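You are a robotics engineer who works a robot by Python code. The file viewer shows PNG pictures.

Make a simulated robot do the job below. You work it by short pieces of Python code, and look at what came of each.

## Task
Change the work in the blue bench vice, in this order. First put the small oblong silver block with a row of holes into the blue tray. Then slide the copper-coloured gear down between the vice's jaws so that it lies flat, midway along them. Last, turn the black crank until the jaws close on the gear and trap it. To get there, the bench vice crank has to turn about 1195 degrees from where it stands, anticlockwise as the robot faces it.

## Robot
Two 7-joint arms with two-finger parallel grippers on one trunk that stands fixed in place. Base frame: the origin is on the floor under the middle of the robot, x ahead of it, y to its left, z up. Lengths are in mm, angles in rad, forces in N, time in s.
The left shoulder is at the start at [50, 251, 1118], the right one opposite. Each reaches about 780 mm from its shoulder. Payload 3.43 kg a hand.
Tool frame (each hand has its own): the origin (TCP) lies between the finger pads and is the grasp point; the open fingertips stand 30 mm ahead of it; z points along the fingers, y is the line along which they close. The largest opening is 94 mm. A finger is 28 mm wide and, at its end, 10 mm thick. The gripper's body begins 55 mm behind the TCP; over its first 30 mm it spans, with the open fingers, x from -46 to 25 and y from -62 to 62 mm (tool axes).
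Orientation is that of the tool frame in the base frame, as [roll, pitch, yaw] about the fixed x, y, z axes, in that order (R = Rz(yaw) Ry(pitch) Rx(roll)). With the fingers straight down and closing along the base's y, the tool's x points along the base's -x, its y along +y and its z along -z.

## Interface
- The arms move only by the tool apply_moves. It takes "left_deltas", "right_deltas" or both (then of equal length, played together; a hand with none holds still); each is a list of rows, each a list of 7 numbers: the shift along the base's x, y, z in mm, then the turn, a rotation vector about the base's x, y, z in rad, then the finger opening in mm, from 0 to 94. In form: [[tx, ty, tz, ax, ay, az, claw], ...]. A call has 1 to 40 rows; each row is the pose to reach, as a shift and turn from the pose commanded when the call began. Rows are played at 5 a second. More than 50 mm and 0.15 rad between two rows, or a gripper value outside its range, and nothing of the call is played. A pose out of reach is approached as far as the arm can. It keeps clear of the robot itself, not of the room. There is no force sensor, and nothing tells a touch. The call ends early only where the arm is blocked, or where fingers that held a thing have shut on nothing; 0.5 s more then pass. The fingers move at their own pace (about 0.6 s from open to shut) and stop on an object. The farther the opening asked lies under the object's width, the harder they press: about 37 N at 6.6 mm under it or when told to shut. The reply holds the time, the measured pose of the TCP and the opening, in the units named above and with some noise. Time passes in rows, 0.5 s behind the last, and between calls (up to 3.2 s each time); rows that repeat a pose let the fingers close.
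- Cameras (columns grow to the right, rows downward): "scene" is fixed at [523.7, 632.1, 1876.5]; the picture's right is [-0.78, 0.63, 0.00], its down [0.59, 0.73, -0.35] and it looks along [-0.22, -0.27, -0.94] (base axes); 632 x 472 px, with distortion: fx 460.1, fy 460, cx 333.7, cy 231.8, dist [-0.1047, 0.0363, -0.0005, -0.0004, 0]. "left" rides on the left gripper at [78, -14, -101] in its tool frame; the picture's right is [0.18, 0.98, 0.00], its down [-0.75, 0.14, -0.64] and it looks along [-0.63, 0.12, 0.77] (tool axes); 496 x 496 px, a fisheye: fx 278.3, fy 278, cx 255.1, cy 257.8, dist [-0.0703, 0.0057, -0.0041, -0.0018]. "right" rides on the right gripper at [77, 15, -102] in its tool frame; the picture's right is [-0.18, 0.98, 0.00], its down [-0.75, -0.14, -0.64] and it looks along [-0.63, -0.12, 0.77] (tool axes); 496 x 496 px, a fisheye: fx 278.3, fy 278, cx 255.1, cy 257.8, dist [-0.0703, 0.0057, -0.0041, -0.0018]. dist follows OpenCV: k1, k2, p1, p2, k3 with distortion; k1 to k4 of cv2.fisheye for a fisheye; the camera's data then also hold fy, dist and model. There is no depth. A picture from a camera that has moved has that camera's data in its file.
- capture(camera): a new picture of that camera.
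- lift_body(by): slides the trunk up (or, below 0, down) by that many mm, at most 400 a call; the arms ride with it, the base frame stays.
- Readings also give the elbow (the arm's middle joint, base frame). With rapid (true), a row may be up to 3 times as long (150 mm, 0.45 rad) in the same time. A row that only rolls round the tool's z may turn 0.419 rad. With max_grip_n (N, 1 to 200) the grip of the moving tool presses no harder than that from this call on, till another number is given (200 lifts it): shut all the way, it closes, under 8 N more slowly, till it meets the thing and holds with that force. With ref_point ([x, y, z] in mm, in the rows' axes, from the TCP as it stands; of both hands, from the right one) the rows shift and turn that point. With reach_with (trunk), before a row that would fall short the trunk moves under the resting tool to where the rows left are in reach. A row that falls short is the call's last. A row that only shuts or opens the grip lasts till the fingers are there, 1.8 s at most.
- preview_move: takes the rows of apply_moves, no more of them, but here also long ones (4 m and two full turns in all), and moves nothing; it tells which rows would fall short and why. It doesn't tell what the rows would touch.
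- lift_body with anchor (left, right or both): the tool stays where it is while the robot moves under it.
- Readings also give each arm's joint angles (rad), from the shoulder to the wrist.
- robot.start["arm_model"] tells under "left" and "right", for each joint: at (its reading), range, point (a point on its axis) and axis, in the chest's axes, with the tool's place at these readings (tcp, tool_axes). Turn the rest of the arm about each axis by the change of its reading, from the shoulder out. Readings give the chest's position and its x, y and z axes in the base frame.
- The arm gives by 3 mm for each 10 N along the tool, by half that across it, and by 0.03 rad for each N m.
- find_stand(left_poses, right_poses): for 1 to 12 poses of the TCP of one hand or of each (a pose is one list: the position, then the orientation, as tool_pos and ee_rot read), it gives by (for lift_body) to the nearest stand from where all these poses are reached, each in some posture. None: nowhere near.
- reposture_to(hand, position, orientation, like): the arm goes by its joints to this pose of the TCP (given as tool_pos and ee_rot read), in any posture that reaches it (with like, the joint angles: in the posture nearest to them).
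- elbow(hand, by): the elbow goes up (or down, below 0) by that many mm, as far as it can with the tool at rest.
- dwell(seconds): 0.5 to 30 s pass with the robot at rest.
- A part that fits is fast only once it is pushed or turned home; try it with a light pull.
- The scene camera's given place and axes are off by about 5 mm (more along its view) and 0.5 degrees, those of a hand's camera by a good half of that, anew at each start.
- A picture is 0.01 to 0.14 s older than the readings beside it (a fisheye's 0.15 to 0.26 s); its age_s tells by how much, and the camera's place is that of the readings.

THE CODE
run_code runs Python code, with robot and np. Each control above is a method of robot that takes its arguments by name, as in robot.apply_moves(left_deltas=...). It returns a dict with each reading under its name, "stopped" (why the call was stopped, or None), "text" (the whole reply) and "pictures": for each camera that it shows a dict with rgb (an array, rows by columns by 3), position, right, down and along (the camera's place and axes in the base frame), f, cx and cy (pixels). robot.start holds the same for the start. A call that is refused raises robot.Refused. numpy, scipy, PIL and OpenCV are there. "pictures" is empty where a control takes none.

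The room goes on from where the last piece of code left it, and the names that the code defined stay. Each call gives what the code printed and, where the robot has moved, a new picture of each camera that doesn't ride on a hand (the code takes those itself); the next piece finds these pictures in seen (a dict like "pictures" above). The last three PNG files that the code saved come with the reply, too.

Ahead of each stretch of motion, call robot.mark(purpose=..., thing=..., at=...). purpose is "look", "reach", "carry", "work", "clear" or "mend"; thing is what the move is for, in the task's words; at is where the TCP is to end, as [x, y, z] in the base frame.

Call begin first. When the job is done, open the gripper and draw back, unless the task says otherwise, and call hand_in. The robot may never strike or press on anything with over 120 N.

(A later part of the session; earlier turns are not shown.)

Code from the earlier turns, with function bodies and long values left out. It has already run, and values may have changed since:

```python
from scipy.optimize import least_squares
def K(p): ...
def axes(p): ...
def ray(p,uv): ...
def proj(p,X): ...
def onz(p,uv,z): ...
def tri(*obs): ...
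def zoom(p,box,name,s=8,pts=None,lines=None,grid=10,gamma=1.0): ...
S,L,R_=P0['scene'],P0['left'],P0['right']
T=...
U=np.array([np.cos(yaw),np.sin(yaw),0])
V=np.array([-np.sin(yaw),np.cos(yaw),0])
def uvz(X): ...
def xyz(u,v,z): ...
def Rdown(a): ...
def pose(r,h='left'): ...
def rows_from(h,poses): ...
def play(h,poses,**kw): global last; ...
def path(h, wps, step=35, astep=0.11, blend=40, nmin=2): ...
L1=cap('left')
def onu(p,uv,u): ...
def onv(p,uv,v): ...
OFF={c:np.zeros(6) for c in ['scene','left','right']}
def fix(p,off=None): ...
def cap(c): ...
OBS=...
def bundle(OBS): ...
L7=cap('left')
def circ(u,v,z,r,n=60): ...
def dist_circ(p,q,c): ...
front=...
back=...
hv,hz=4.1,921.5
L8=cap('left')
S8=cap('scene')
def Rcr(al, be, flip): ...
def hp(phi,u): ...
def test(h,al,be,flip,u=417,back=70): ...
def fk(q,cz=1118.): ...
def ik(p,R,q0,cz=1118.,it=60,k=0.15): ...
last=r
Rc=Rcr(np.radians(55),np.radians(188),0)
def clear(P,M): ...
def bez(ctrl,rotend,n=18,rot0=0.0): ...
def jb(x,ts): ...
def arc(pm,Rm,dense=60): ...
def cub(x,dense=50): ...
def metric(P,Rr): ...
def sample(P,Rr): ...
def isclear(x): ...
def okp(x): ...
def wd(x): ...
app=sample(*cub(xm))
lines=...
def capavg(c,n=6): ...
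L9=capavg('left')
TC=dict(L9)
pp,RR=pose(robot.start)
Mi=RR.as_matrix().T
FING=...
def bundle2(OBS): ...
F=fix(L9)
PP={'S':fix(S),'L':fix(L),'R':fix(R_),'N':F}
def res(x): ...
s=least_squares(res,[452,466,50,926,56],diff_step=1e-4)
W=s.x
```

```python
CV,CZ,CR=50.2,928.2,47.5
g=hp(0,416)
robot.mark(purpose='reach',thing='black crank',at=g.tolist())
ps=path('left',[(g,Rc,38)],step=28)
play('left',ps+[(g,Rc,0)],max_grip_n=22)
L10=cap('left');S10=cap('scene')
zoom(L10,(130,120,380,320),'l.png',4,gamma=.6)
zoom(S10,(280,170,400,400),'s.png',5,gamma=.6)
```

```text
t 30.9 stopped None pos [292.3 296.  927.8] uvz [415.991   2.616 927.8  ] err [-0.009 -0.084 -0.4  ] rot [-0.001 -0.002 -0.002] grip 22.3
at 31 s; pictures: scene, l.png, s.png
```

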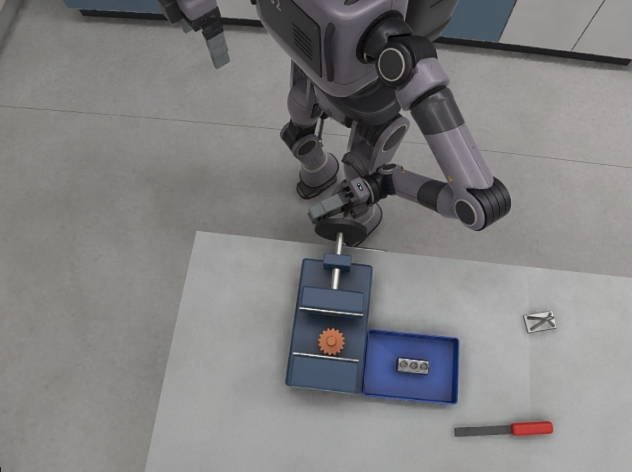

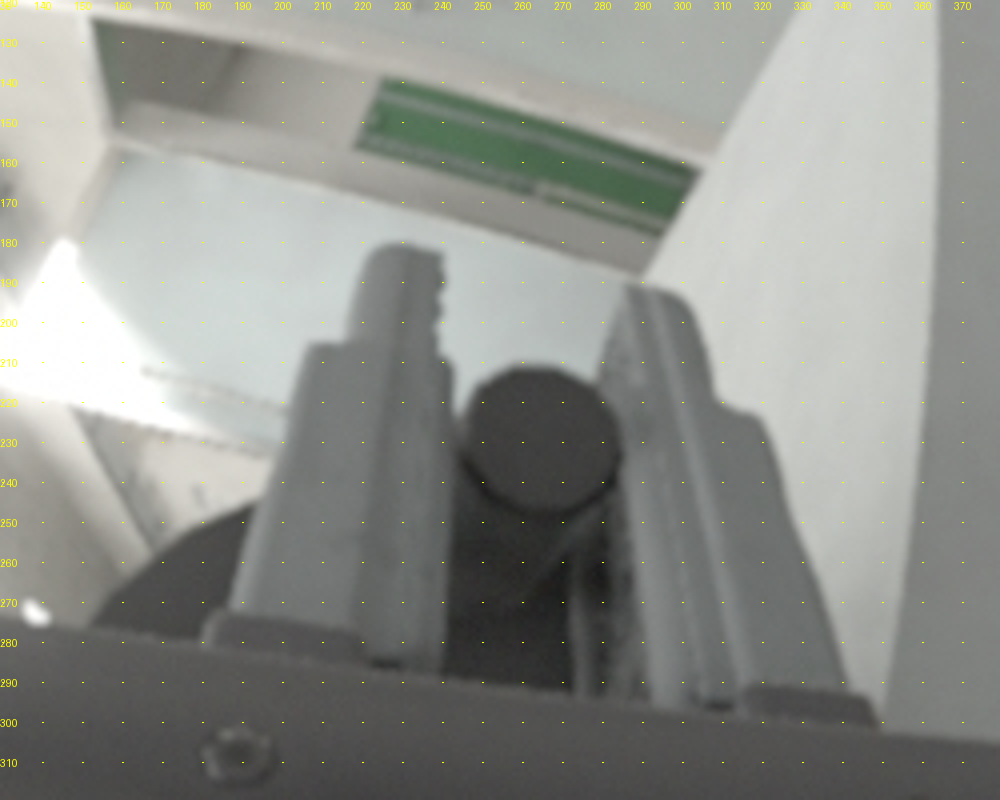

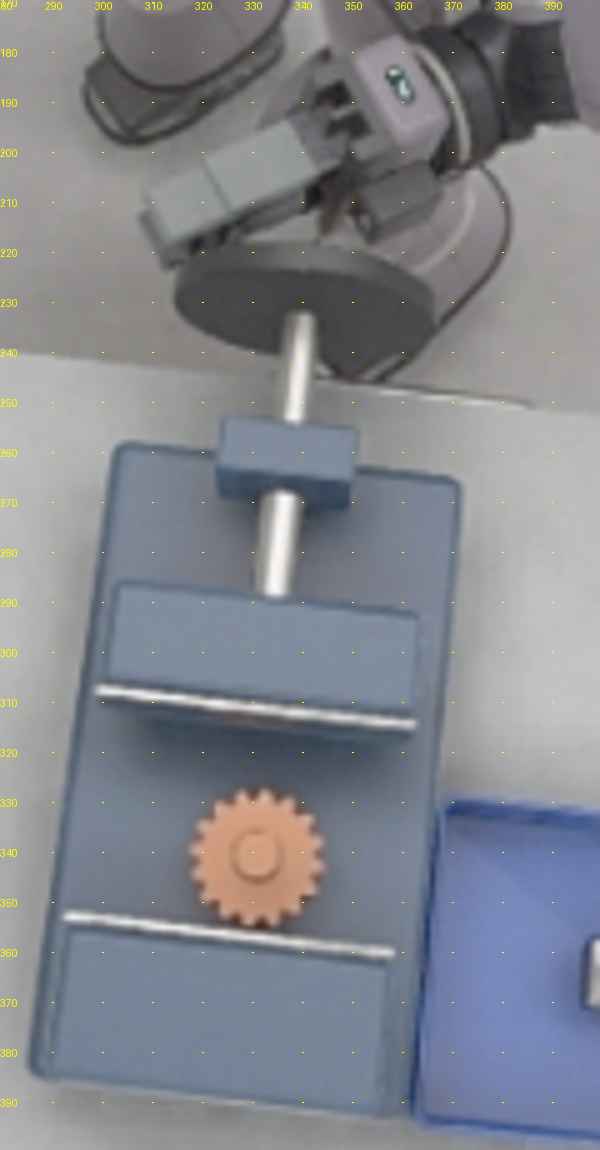

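```python
r=robot.capture(camera='left');print(r['text']);L10=r['pictures']['left'];L10['cam']='left'
F=fix(L10)
print(uvz(tri((F,(264.5,229)),(fix(L9),(264,146)))[0]))
print([uvz(onu(F,q,400)) for q in [(245,228),(284.7,231),(264.5,229)]])
zoom(L10,(200,170,320,300),'l.png',8,gamma=.6)
```

```text
taken
[399.437   3.097 928.569]
[array([400.   ,   5.115, 937.138]), array([400.   ,   1.532, 921.55 ]), array([400.   ,   3.208, 929.625])]
at 31 s; pictures: l.png
```

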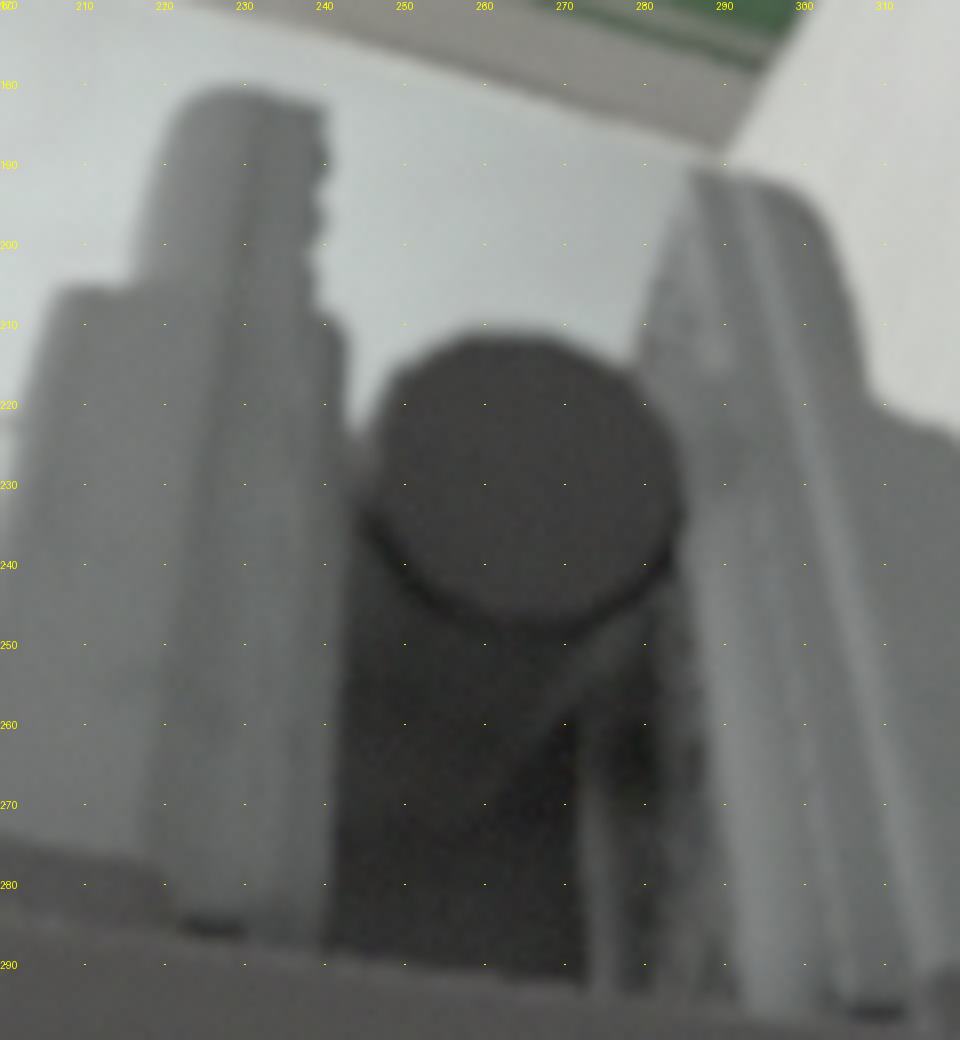

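```python
CV,CZ,CR=50.2,928.6,47.5
phi=0.;ucur=416.
def crank(to,pitch=0.,step=20,ease=True):
    global phi,ucur
    n=int(np.ceil(abs(to-phi)/step))+(1 if ease else 0);w=np.ones(n)
    if ease and n>2: w[[0,-1]]=.5
    a=phi+np.cumsum(w)/w.sum()*(to-phi)
    ps=[(hp(np.radians(x),ucur+pitch*(x-phi)/360),Rc,0) for x in a]
    robot.mark(purpose='work',thing='black crank',at=ps[-1][0].tolist())
    r=play('left',ps);ucur+=pitch*(to-phi)/360;phi=to
    p=uvz(r['left_tool_pos']);an=np.degrees(np.arctan2(p[2]-CZ,CV-p[1]))
    print('cmd',to,'lag',(to-an+180)%360-180,'r',np.hypot(p[2]-CZ,CV-p[1]),r['left_joint angles'])
def jaw(p):
    F=fix(p);from scipy.ndimage import map_coordinates as mc
    gimg=p['rgb'].astype(float).mean(2);out=[]
    for lo,hi in ((635,705),(725,748)):
        us=np.arange(lo,hi,.25);pr=np.mean([mc(gimg,proj(F,[xyz(u,v,968) for u in us]).T[::-1],order=1) for v in list(range(-5,18,2))+list(range(84,110,2))],0)
        w=np.maximum(pr-(pr.max()+np.median(pr))/2,0);out.append((us*w).sum()/w.sum())
    rgb=p['rgb'].astype(float);m=(rgb[...,0]-rgb[...,2]>25);m[:300]=0;m[380:]=0;m[:,:290]=0;m[:,365:]=0
    yy,xx=np.nonzero(m)
    print('plates',np.round(out,2),'gap',round(out[1]-out[0],2),'gear',uvz(onz(F,(xx.mean(),yy.mean()),911)),m.sum())
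def show():
    global Lx,Sx
    Lx=cap('left');Sx=cap('scene');jaw(Sx)
    zoom(Lx,(130,120,380,320),'l.png',4,gamma=.6);zoom(Sx,(280,170,400,400),'s.png',5,gamma=.6)
jaw(S10)
crank(180,step=18);show()
```

```text
plates [648.47 737.48] gap 89.01 gear [700.769  56.963 911.   ] 552
t 33.6 stopped None pos [224.3 364.7 931.9] uvz [416.486  99.278 931.9  ] err [0.486 1.578 3.3  ] rot [-0.009 -0.01   0.001] grip 21.9
cmd 180 lag 3.846788577070015 r 49.188613268819005 [0.374, 1.459, -2.007, 2.082, -1.777, -1.653, -2.105]
plates [654.29 737.47] gap 83.18 gear [700.62  57.03 911.  ] 556
at 34 s; pictures: scene, l.png, s.png
```

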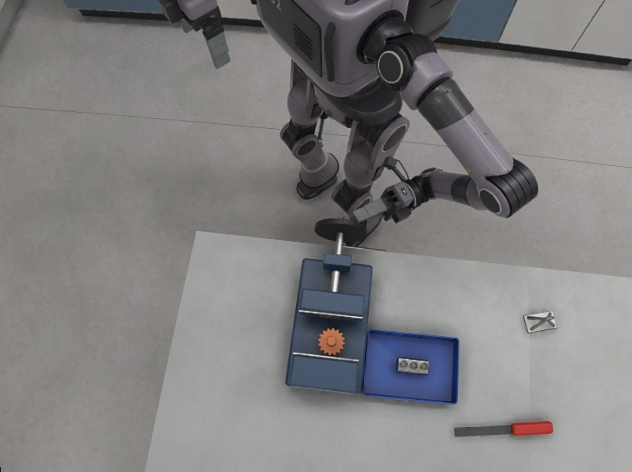

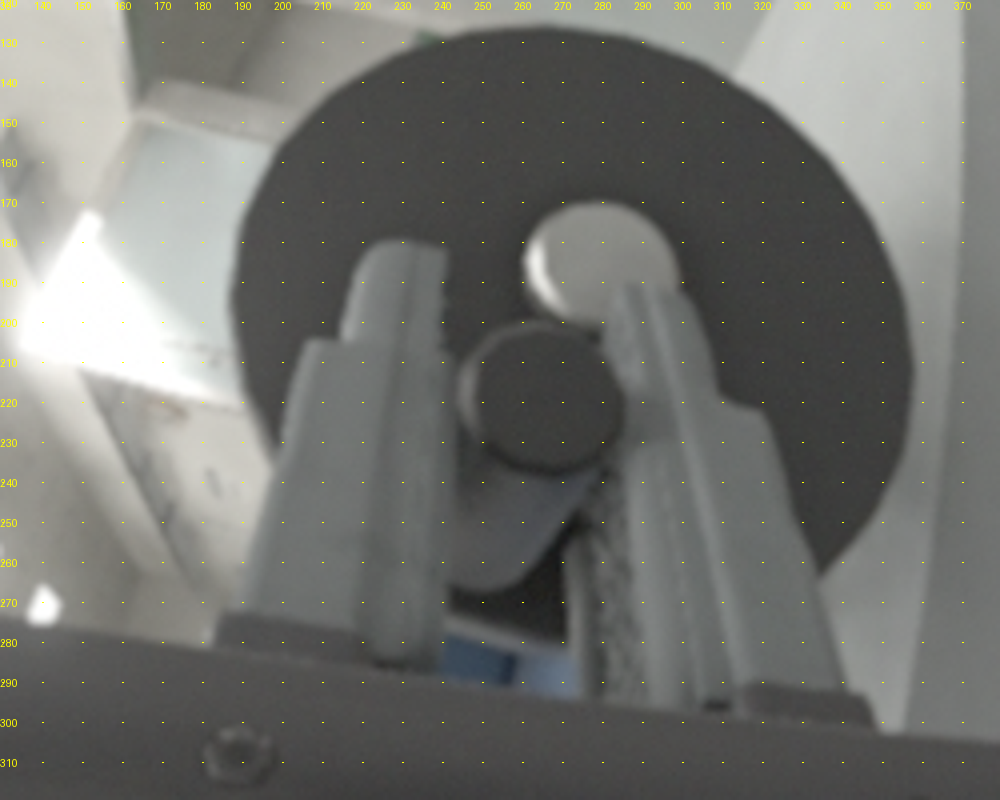

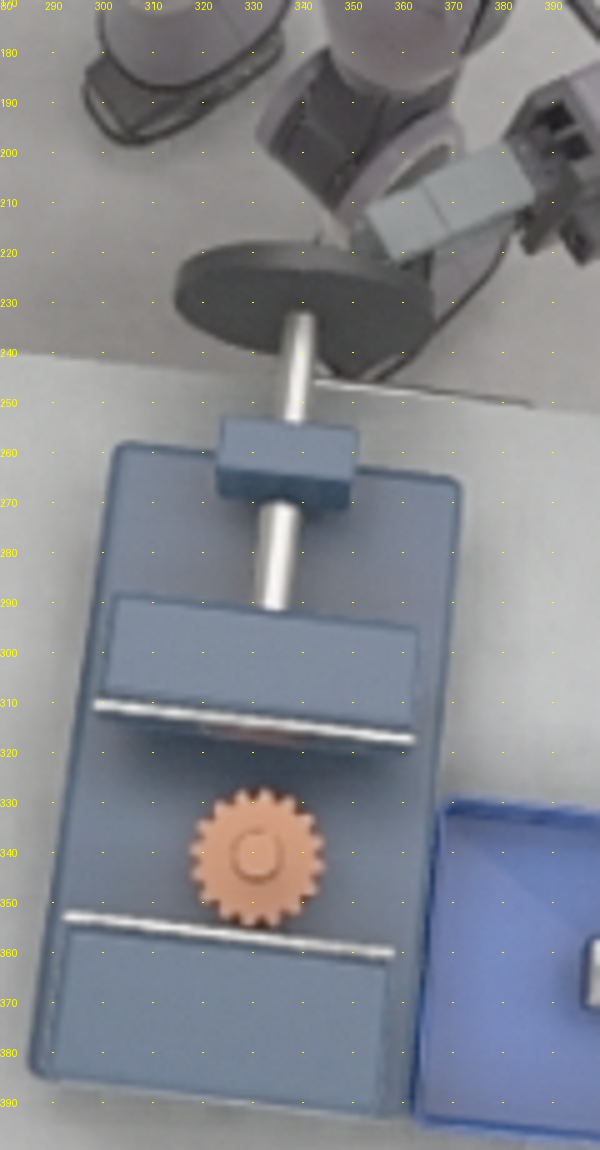

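```python
F8=fix(L8);F7=fix(L7);FS=fix(Sx)
print('L8 hub',uvz(onz(F8,(149.5,143.5),923)),'gear',uvz(onz(F8,(153.5,140.5),910)))
print('L8 plates',[uvz(onz(F8,q,968)) for q in [(69,106),(206,103),(73,192)]])
print('L7 hub',uvz(onz(F7,(259.5,216.5),923)),'plates',[uvz(onz(F7,q,968)) for q in [(90,131),(450,201)]])
print('S hub',uvz(onz(FS,(330.8,340.3),923)),[uvz(onz(FS,q,968)) for q in [(292.3,352.6),(358.3,360)]])
def hc(u,v,z,r): return np.array([xyz(u+r*np.cos(a),v+r*np.sin(a),z) for a in np.linspace(0,6.284,50)])
ln=[hc(701,51,910,28.5),hc(701,51,923,9.5),[xyz(648.3,-12.9,968),xyz(648.3,114.3,968)],[xyz(737.6,-12.9,968),xyz(737.6,114.3,968)]]
zoom(F8,(50,80,240,220),'l.png',6,lines=ln)
zoom(fix(S8),(280,295,380,375),'s.png',10,lines=ln)
zoom(F7,(70,100,470,300),'l2.png',3,lines=ln)
F=fix(Lx);print(uvz(onu(F,(265,218.5),400)),uvz(onu(F,(280,186),443)))
```

```text
L8 hub [699.495  61.672 923.   ] gear [700.179  61.487 910.   ]
L8 plates [array([647.053,  -7.754, 968.   ]), array([647.234, 119.717, 968.   ]), array([736.337,  -8.64 , 968.   ])]
L7 hub [699.973  51.894 923.   ] plates [array([648.74 , -12.901, 968.   ]), array([649.007, 115.613, 968.   ])]
S hub [700.301  56.736 923.   ] [array([737.55 , -13.812, 968.   ]), array([737.672, 114.488, 968.   ])]
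[400.     96.516 933.322] [443.     52.482 926.061]
at 34 s; pictures: l.png, s.png, l2.png
```

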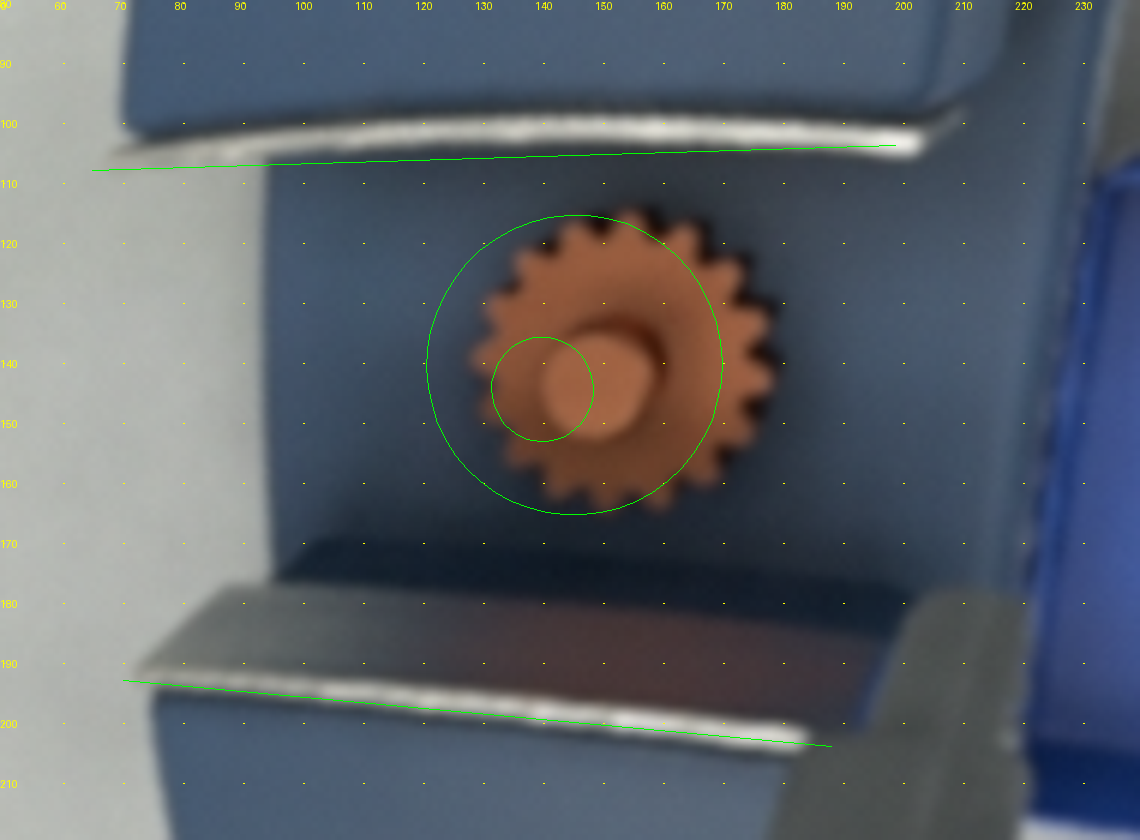

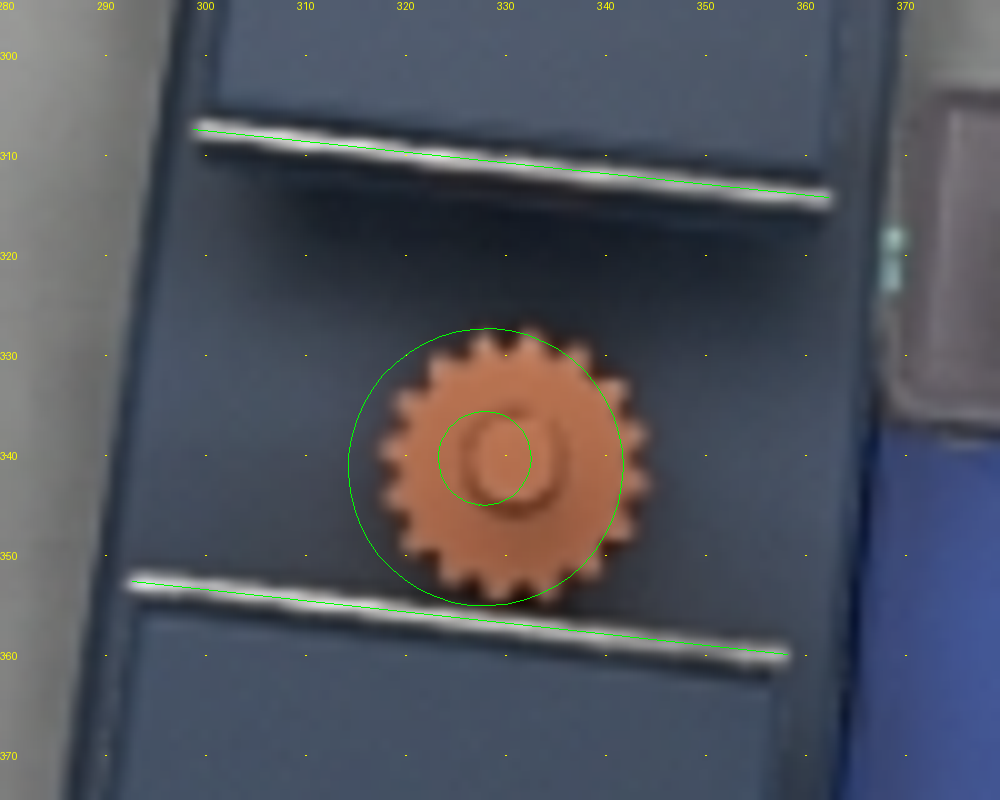

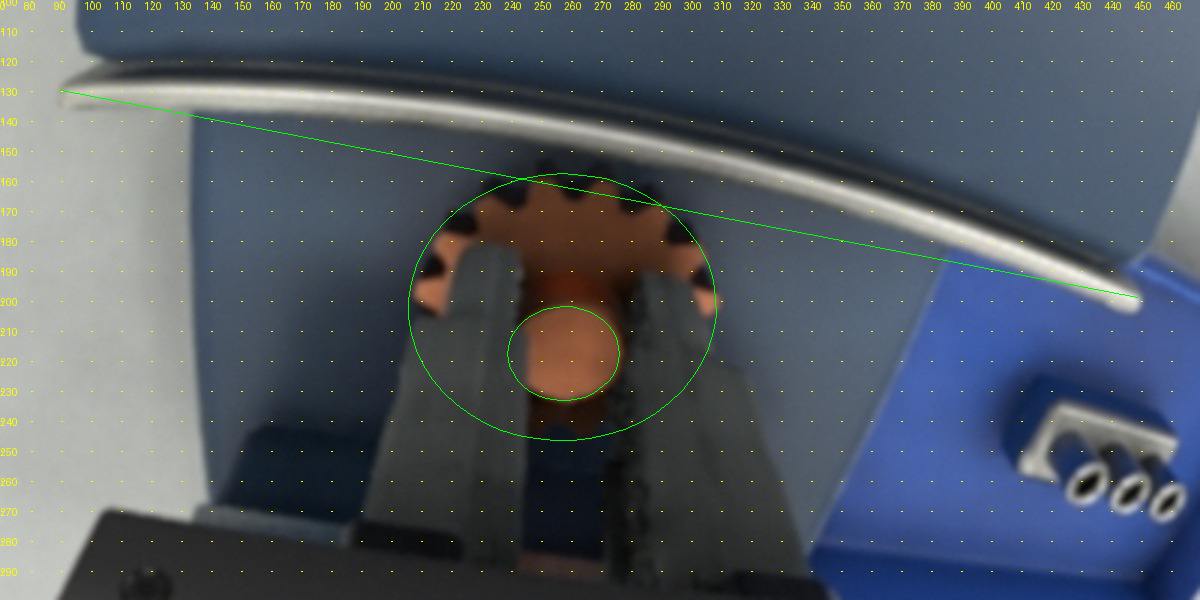

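```python
CV,CZ,CR=50.2,928.2,47.2
crank(1100,step=23.6);show()
```

```text
t 42.1 stopped None pos [294.5 295.6 945.3] uvz [417.264   0.778 945.3  ] err [ 1.264 -5.069  0.957] rot [-0.011 -0.009 -0.007] grip 21.9
cmd 1100 lag 0.9144577378115173 r 52.29686536577264 [0.583, 1.321, -1.988, 2.213, -1.583, -1.485, -2.325]
plates [684.98 737.49] gap 52.52 gear [707.32   56.693 911.   ] 548
at 42 s; pictures: scene, l.png, s.png
```

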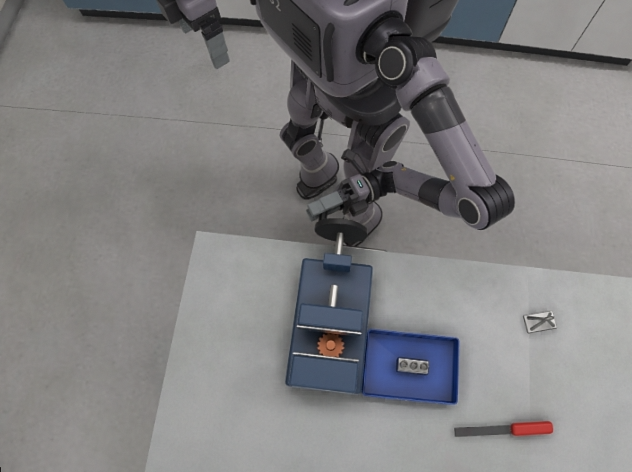

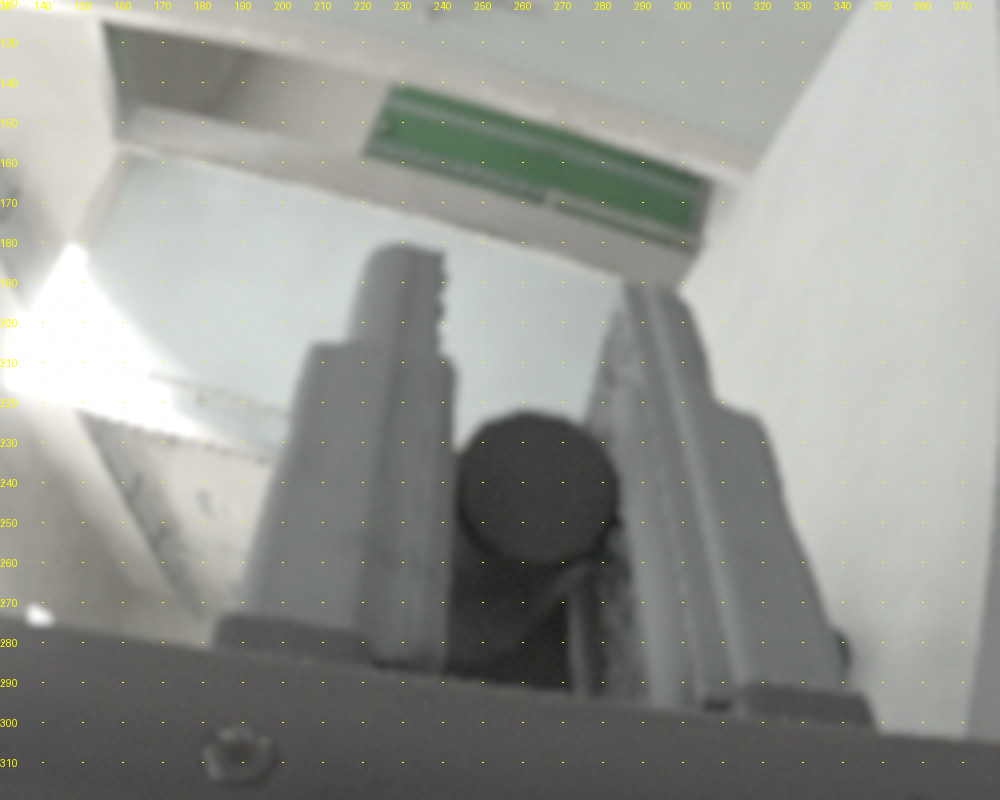

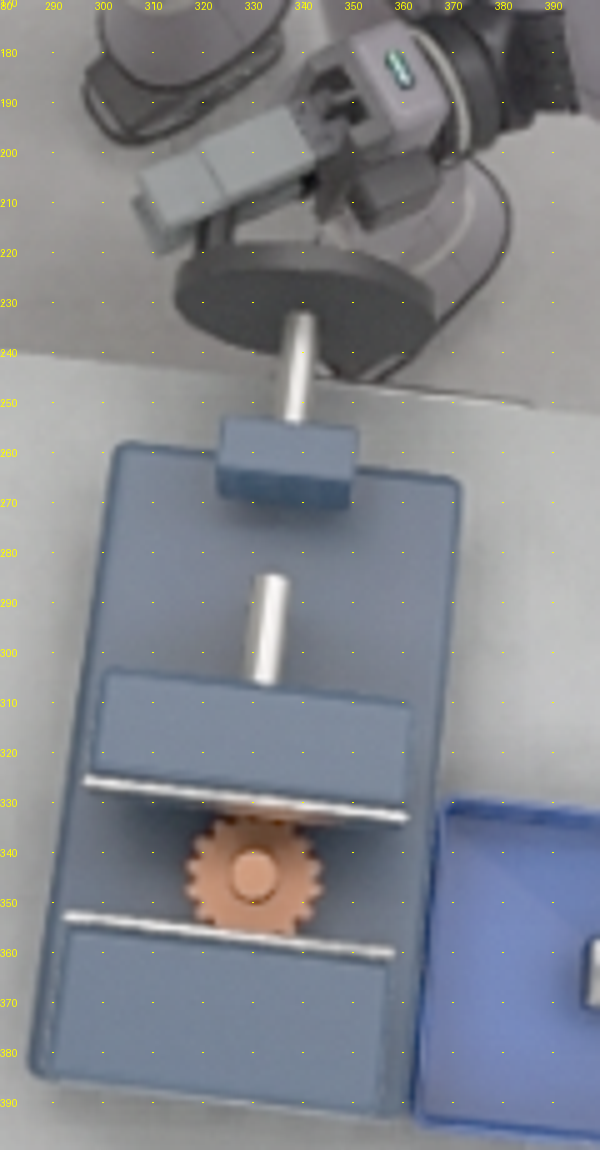

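```python
crank(1202,step=13);show()
```

```text
t 44.3 stopped None pos [248.1 341.2 967.9] uvz [416.698  65.832 967.9  ] err [ 0.698 -9.381 -0.328] rot [-0.01 -0.01 -0.01] grip 22.1
cmd 1202 lag 10.50825193927858 r 42.66659361399561 [0.51, 1.538, -2.046, 2.251, -1.758, -1.538, -2.173]
plates [688.23 737.5 ] gap 49.27 gear [709.02   56.519 911.   ] 525
at 44 s; pictures: scene, l.png, s.png
```

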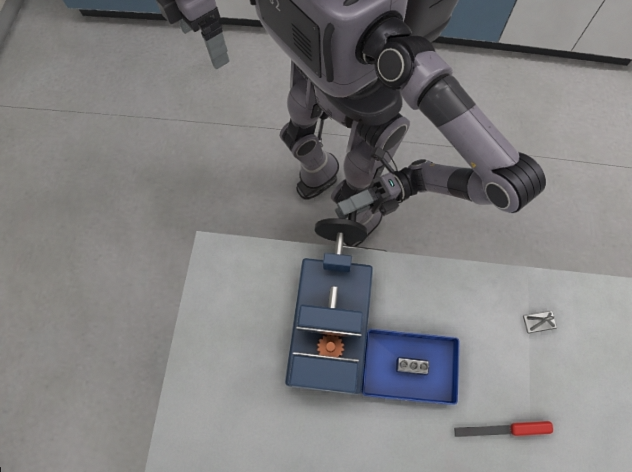

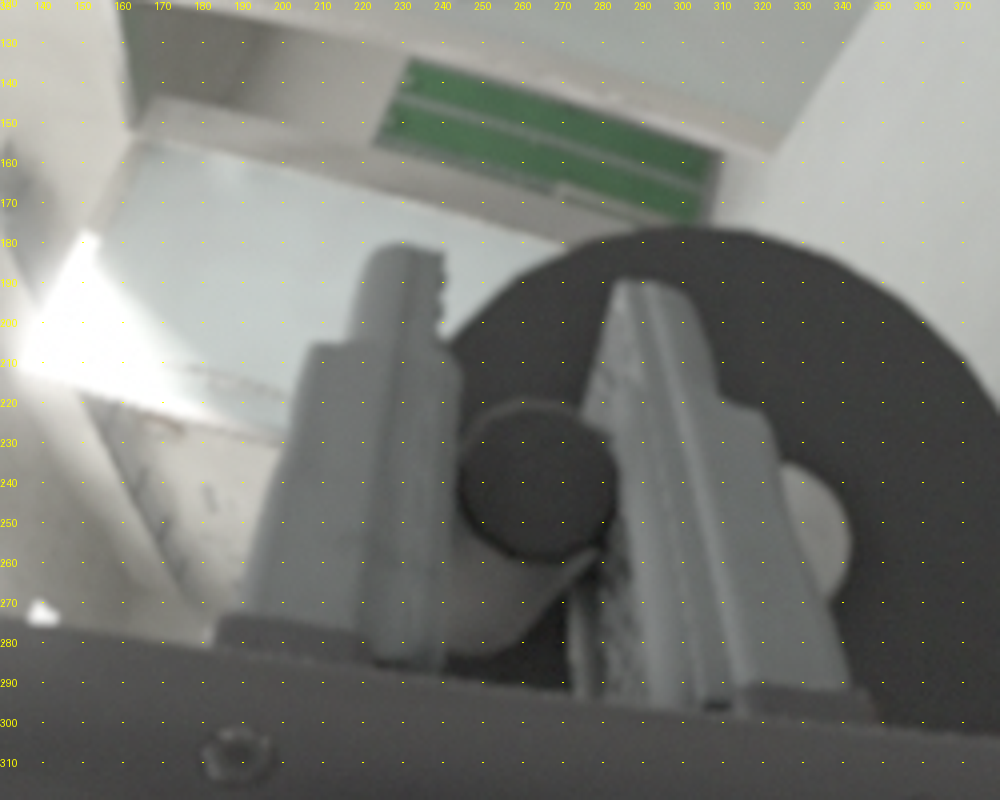

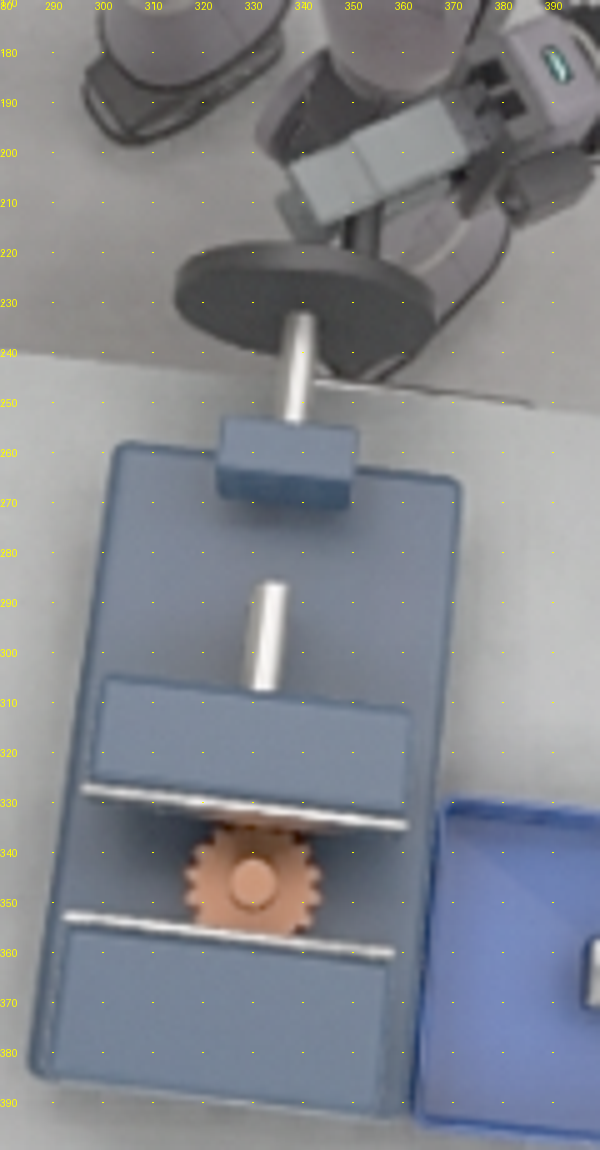

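```python
def hubfit(p,u0):
    F=fix(p);from scipy.ndimage import map_coordinates as mc
    im=p['rgb'][...,0].astype(float);best=[]
    for u in np.arange(u0-4,u0+4,.25):
        for v in np.arange(53,61,.5):
            best.append((mc(im,proj(F,hc(u,v,920,10.3)).T[::-1],order=3,prefilter=False).mean(),u,v))
    return min(best)
print(hubfit(S10,700),hubfit(Sx,712))
F=fix(Lx);h=uvz(onu(F,(264,239.5),400));print(h,1080+np.degrees(np.arctan2(h[2]-CZ,CV-h[1])),np.hypot(h[2]-CZ,CV-h[1]))
Sa,La=Sx,Lx
zoom(fix(Sx),(290,315,370,370),'s.png',13,lines=[hc(712.9,56.6,910,28.3)],gamma=.7)
```

```text
(np.float64(150.9976749187383), np.float64(700.75), np.float64(57.0)) (np.float64(113.38481356413287), np.float64(710.25), np.float64(56.5))
[400.     72.991 968.985] 1199.196600933317 46.720351496363826
at 44 s; pictures: s.png
```

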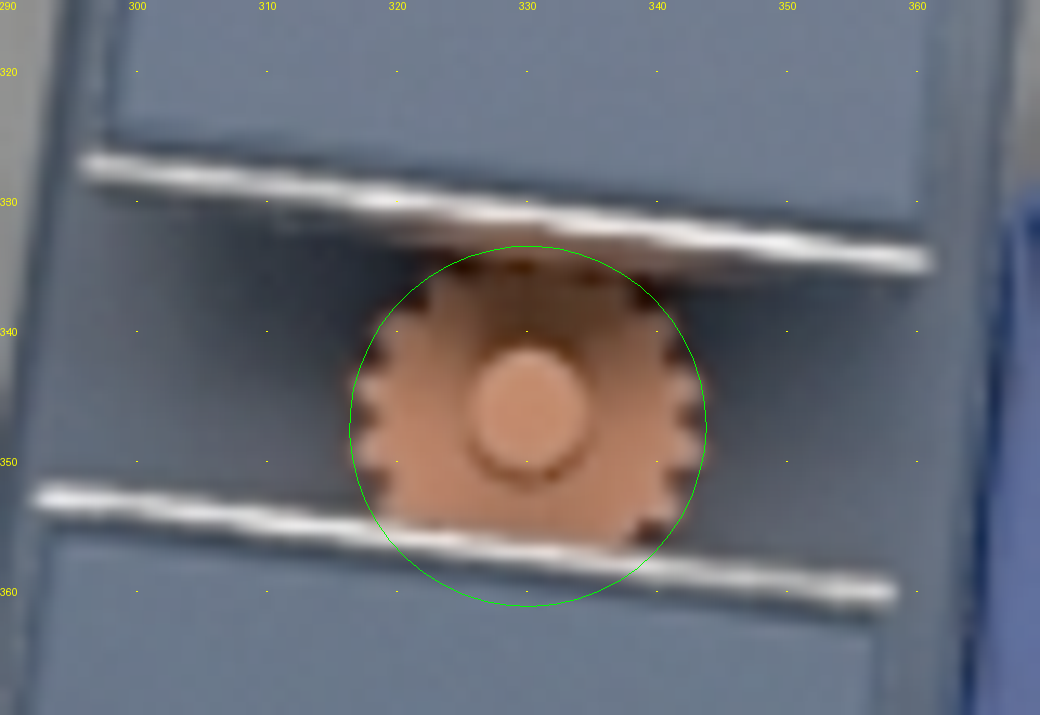

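```python
crank(1209,step=7);show()
def handle(p):
    from scipy.ndimage import map_coordinates as mc
    F=fix(p);return F
print(hubfit(Sx,712))
zoom(Lx,(210,190,360,290),'l.png',6,gamma=.6);zoom(La,(210,190,360,290),'l2.png',6,gamma=.6)
```

```text
t 45.1 stopped None pos [243.6 345.5 964.1] uvz [416.557  72.054 964.1  ] err [ 0.557 -7.85  -0.781] rot [-0.009 -0.008 -0.006] grip 22.1
cmd 1209 lag 7.668969899875037 r 42.028742870896295 [0.499, 1.538, -2.051, 2.239, -1.763, -1.552, -2.166]
plates [688.41 737.5 ] gap 49.09 gear [709.167  56.766 911.   ] 527
(np.float64(114.5200961066814), np.float64(708.0), np.float64(56.5))
at 45 s; pictures: scene, s.png, l.png, l2.png
```

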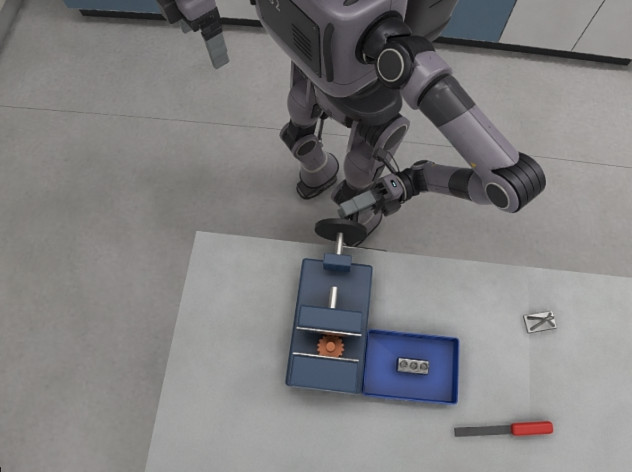

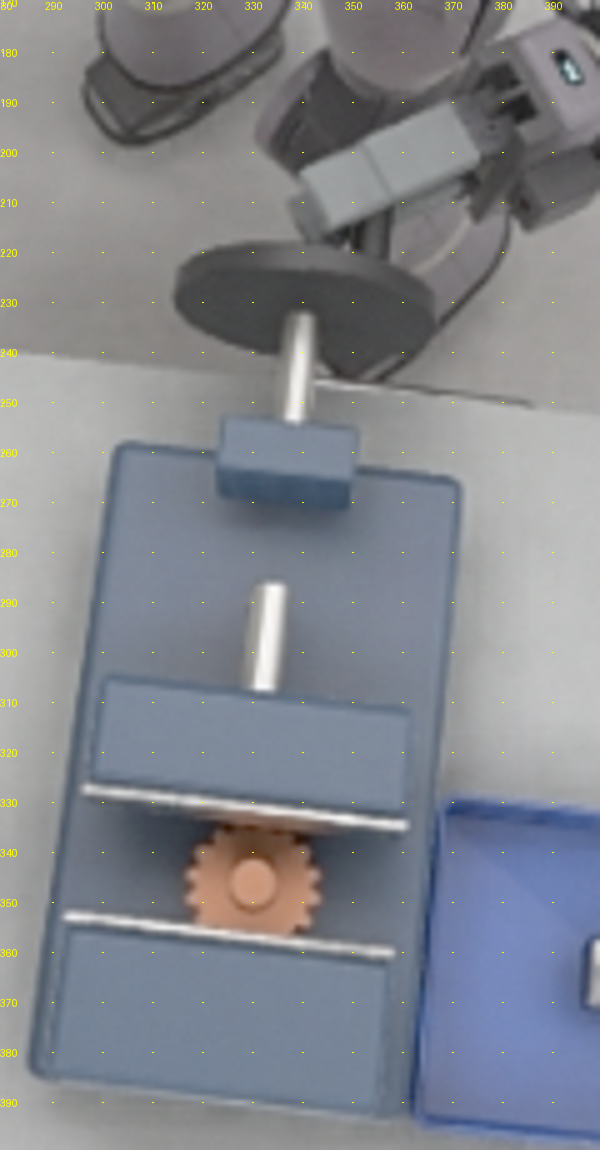

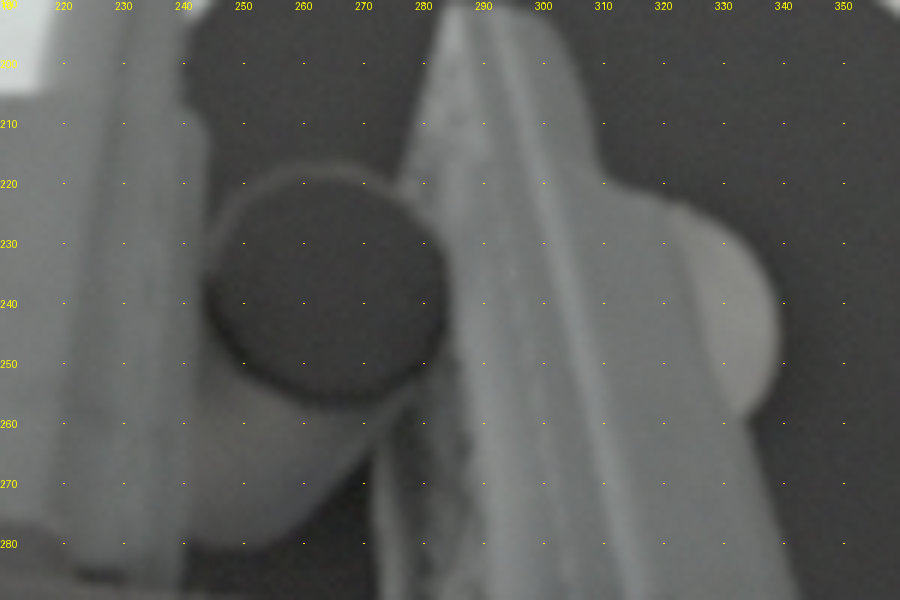

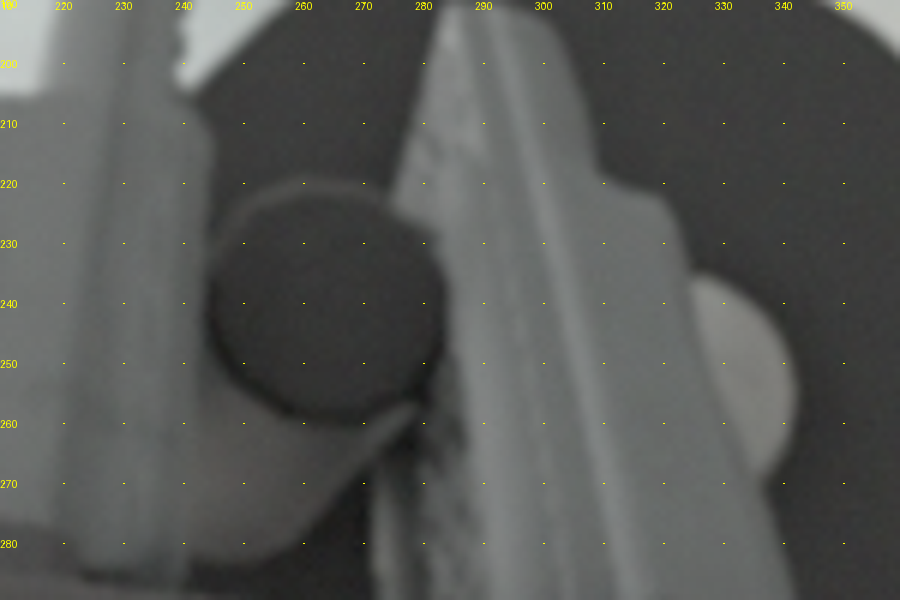

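```python
F=fix(Lx);h=uvz(onu(F,(264,236.7),400));print(h,1080+np.degrees(np.arctan2(h[2]-CZ,CV-h[1])))
Sb,Lb=Sx,Lx
crank(1223,step=14);show()
zoom(Lx,(210,180,360,290),'l.png',6,gamma=.6)
zoom(fix(Sx),(290,315,370,370),'s.png',13,gamma=.7)
```

```text
[400.     76.447 964.926] 1205.5526200382053
t 45.9 stopped None pos [237.1 351.9 956.9] uvz [416.486  81.176 956.9  ] err [ 0.486 -6.72   0.294] rot [-0.004 -0.013 -0.002] grip 22.4
cmd 1223 lag 5.81596903244008 r 42.22787951799552 [0.482, 1.527, -2.063, 2.201, -1.775, -1.587, -2.149]
plates [688.7 737.5] gap 48.8 gear [709.425  56.773 911.   ] 520
at 46 s; pictures: scene, l.png, s.png
```

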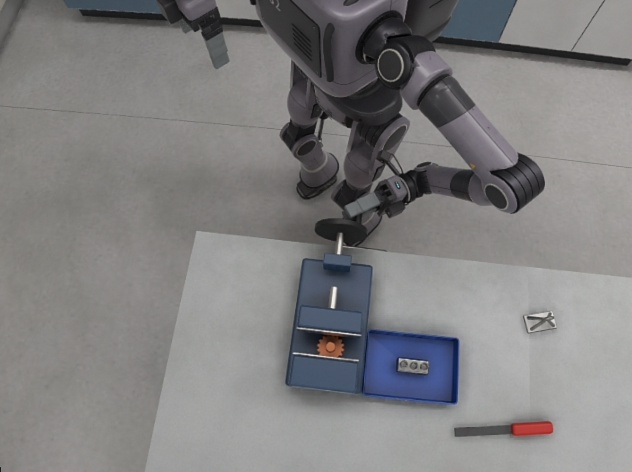

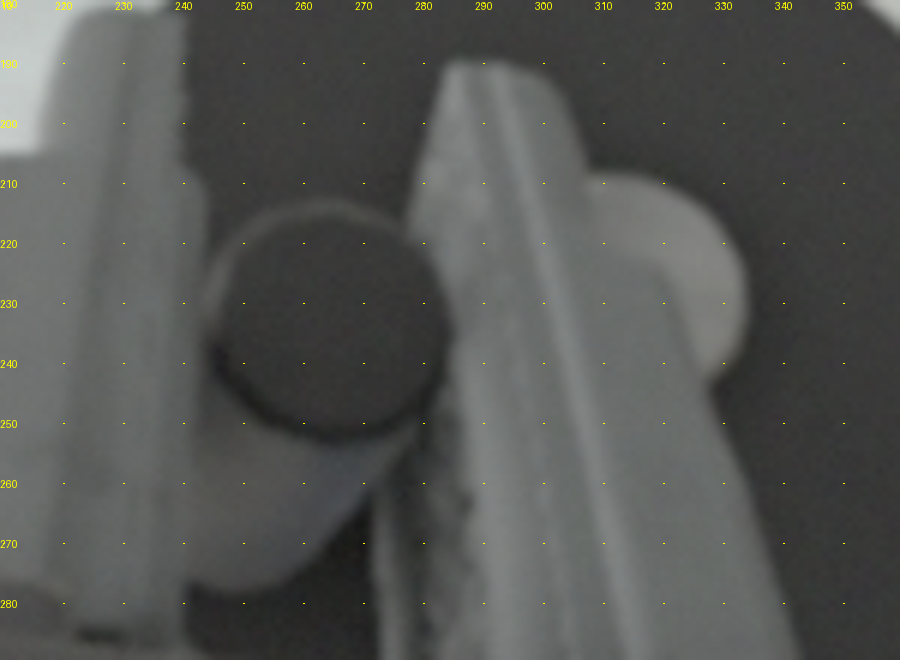

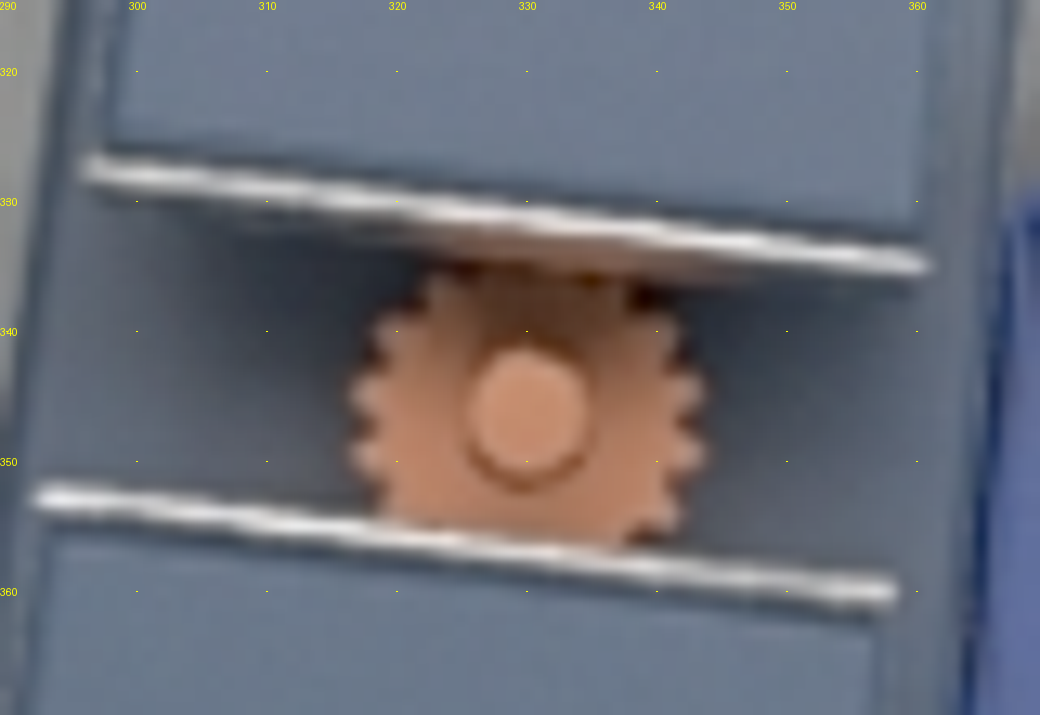

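```python
from scipy.ndimage import map_coordinates as mc, gaussian_filter as gf
def shift_u(pa,pb,pts):
    F=fix(pa);A=[gf(pa['rgb'][...,c].astype(float),.8) for c in range(3)];Bm=[gf(pb['rgb'][...,c].astype(float),.8) for c in range(3)]
    a=[mc(x,proj(F,pts).T[::-1],order=3) for x in A]
    def res(d):
        q=proj(F,pts+d[0]*U+d[1]*V).T[::-1];r=[]
        for c in range(3):
            b=mc(Bm[c][280:400,270:400],q-np.array([[280],[270]]),order=3);X=np.c_[b,np.ones(len(b))];r.append(a[c]-X@np.linalg.lstsq(X,a[c],rcond=None)[0])
        return np.concatenate(r)
    return least_squares(res,[.1,.1],diff_step=1e-2).x.round(2)
gpts=np.array([xyz(u,v,912) for u in np.arange(700,728,1) for v in np.arange(22,92,1)])
jpts=np.array([xyz(u,v,968) for u in np.arange(636,693,1) for v in np.arange(-16,120,2)])
fpts=np.array([xyz(u,v,968) for u in np.arange(735,750,1) for v in np.arange(-16,120,2)])
def cmp(a,b): print('gear',shift_u(a,b,gpts),'jaw',shift_u(a,b,jpts),'fixed',shift_u(a,b,fpts))
cmp(Sa,Sb);cmp(Sb,Sx)
F=fix(Lx);h=uvz(onu(F,(264.3,232.7),400));print(h,1080+np.degrees(np.arctan2(h[2]-CZ,CV-h[1])))
```

```text
gear [0.19 0.07] jaw [ 0.15 -0.04] fixed [-0.    0.04]
gear [ 0.29 -0.14] jaw [ 0.38 -0.17] fixed [0.01 0.02]
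[400.     83.636 960.494] 1215.9951621424557
at 46 s; pictures: none, as the robot has not moved
```

```python
Sc,Lc=Sx,Lx
crank(1237,step=14);show();cmp(Sc,Sx)
zoom(Lx,(210,170,360,290),'l.png',6,gamma=.6)
zoom(fix(Sx),(290,315,370,370),'s.png',13,gamma=.7)
```

```text
t 46.8 stopped None pos [232.2 356.9 950.7] uvz [416.557  88.176 950.7  ] err [ 0.557 -5.472  4.057] rot [-0.011 -0.021 -0.001] grip 22.3
cmd 1237 lag 7.645727738272626 r 44.141170718028874 [0.468, 1.508, -2.068, 2.161, -1.784, -1.618, -2.128]
plates [689.07 737.5 ] gap 48.43 gear [709.318  56.804 911.   ] 523
gear [0.35 0.06] jaw [ 0.38 -0.08] fixed [ 0.   -0.02]
at 47 s; pictures: scene, l.png, s.png
```

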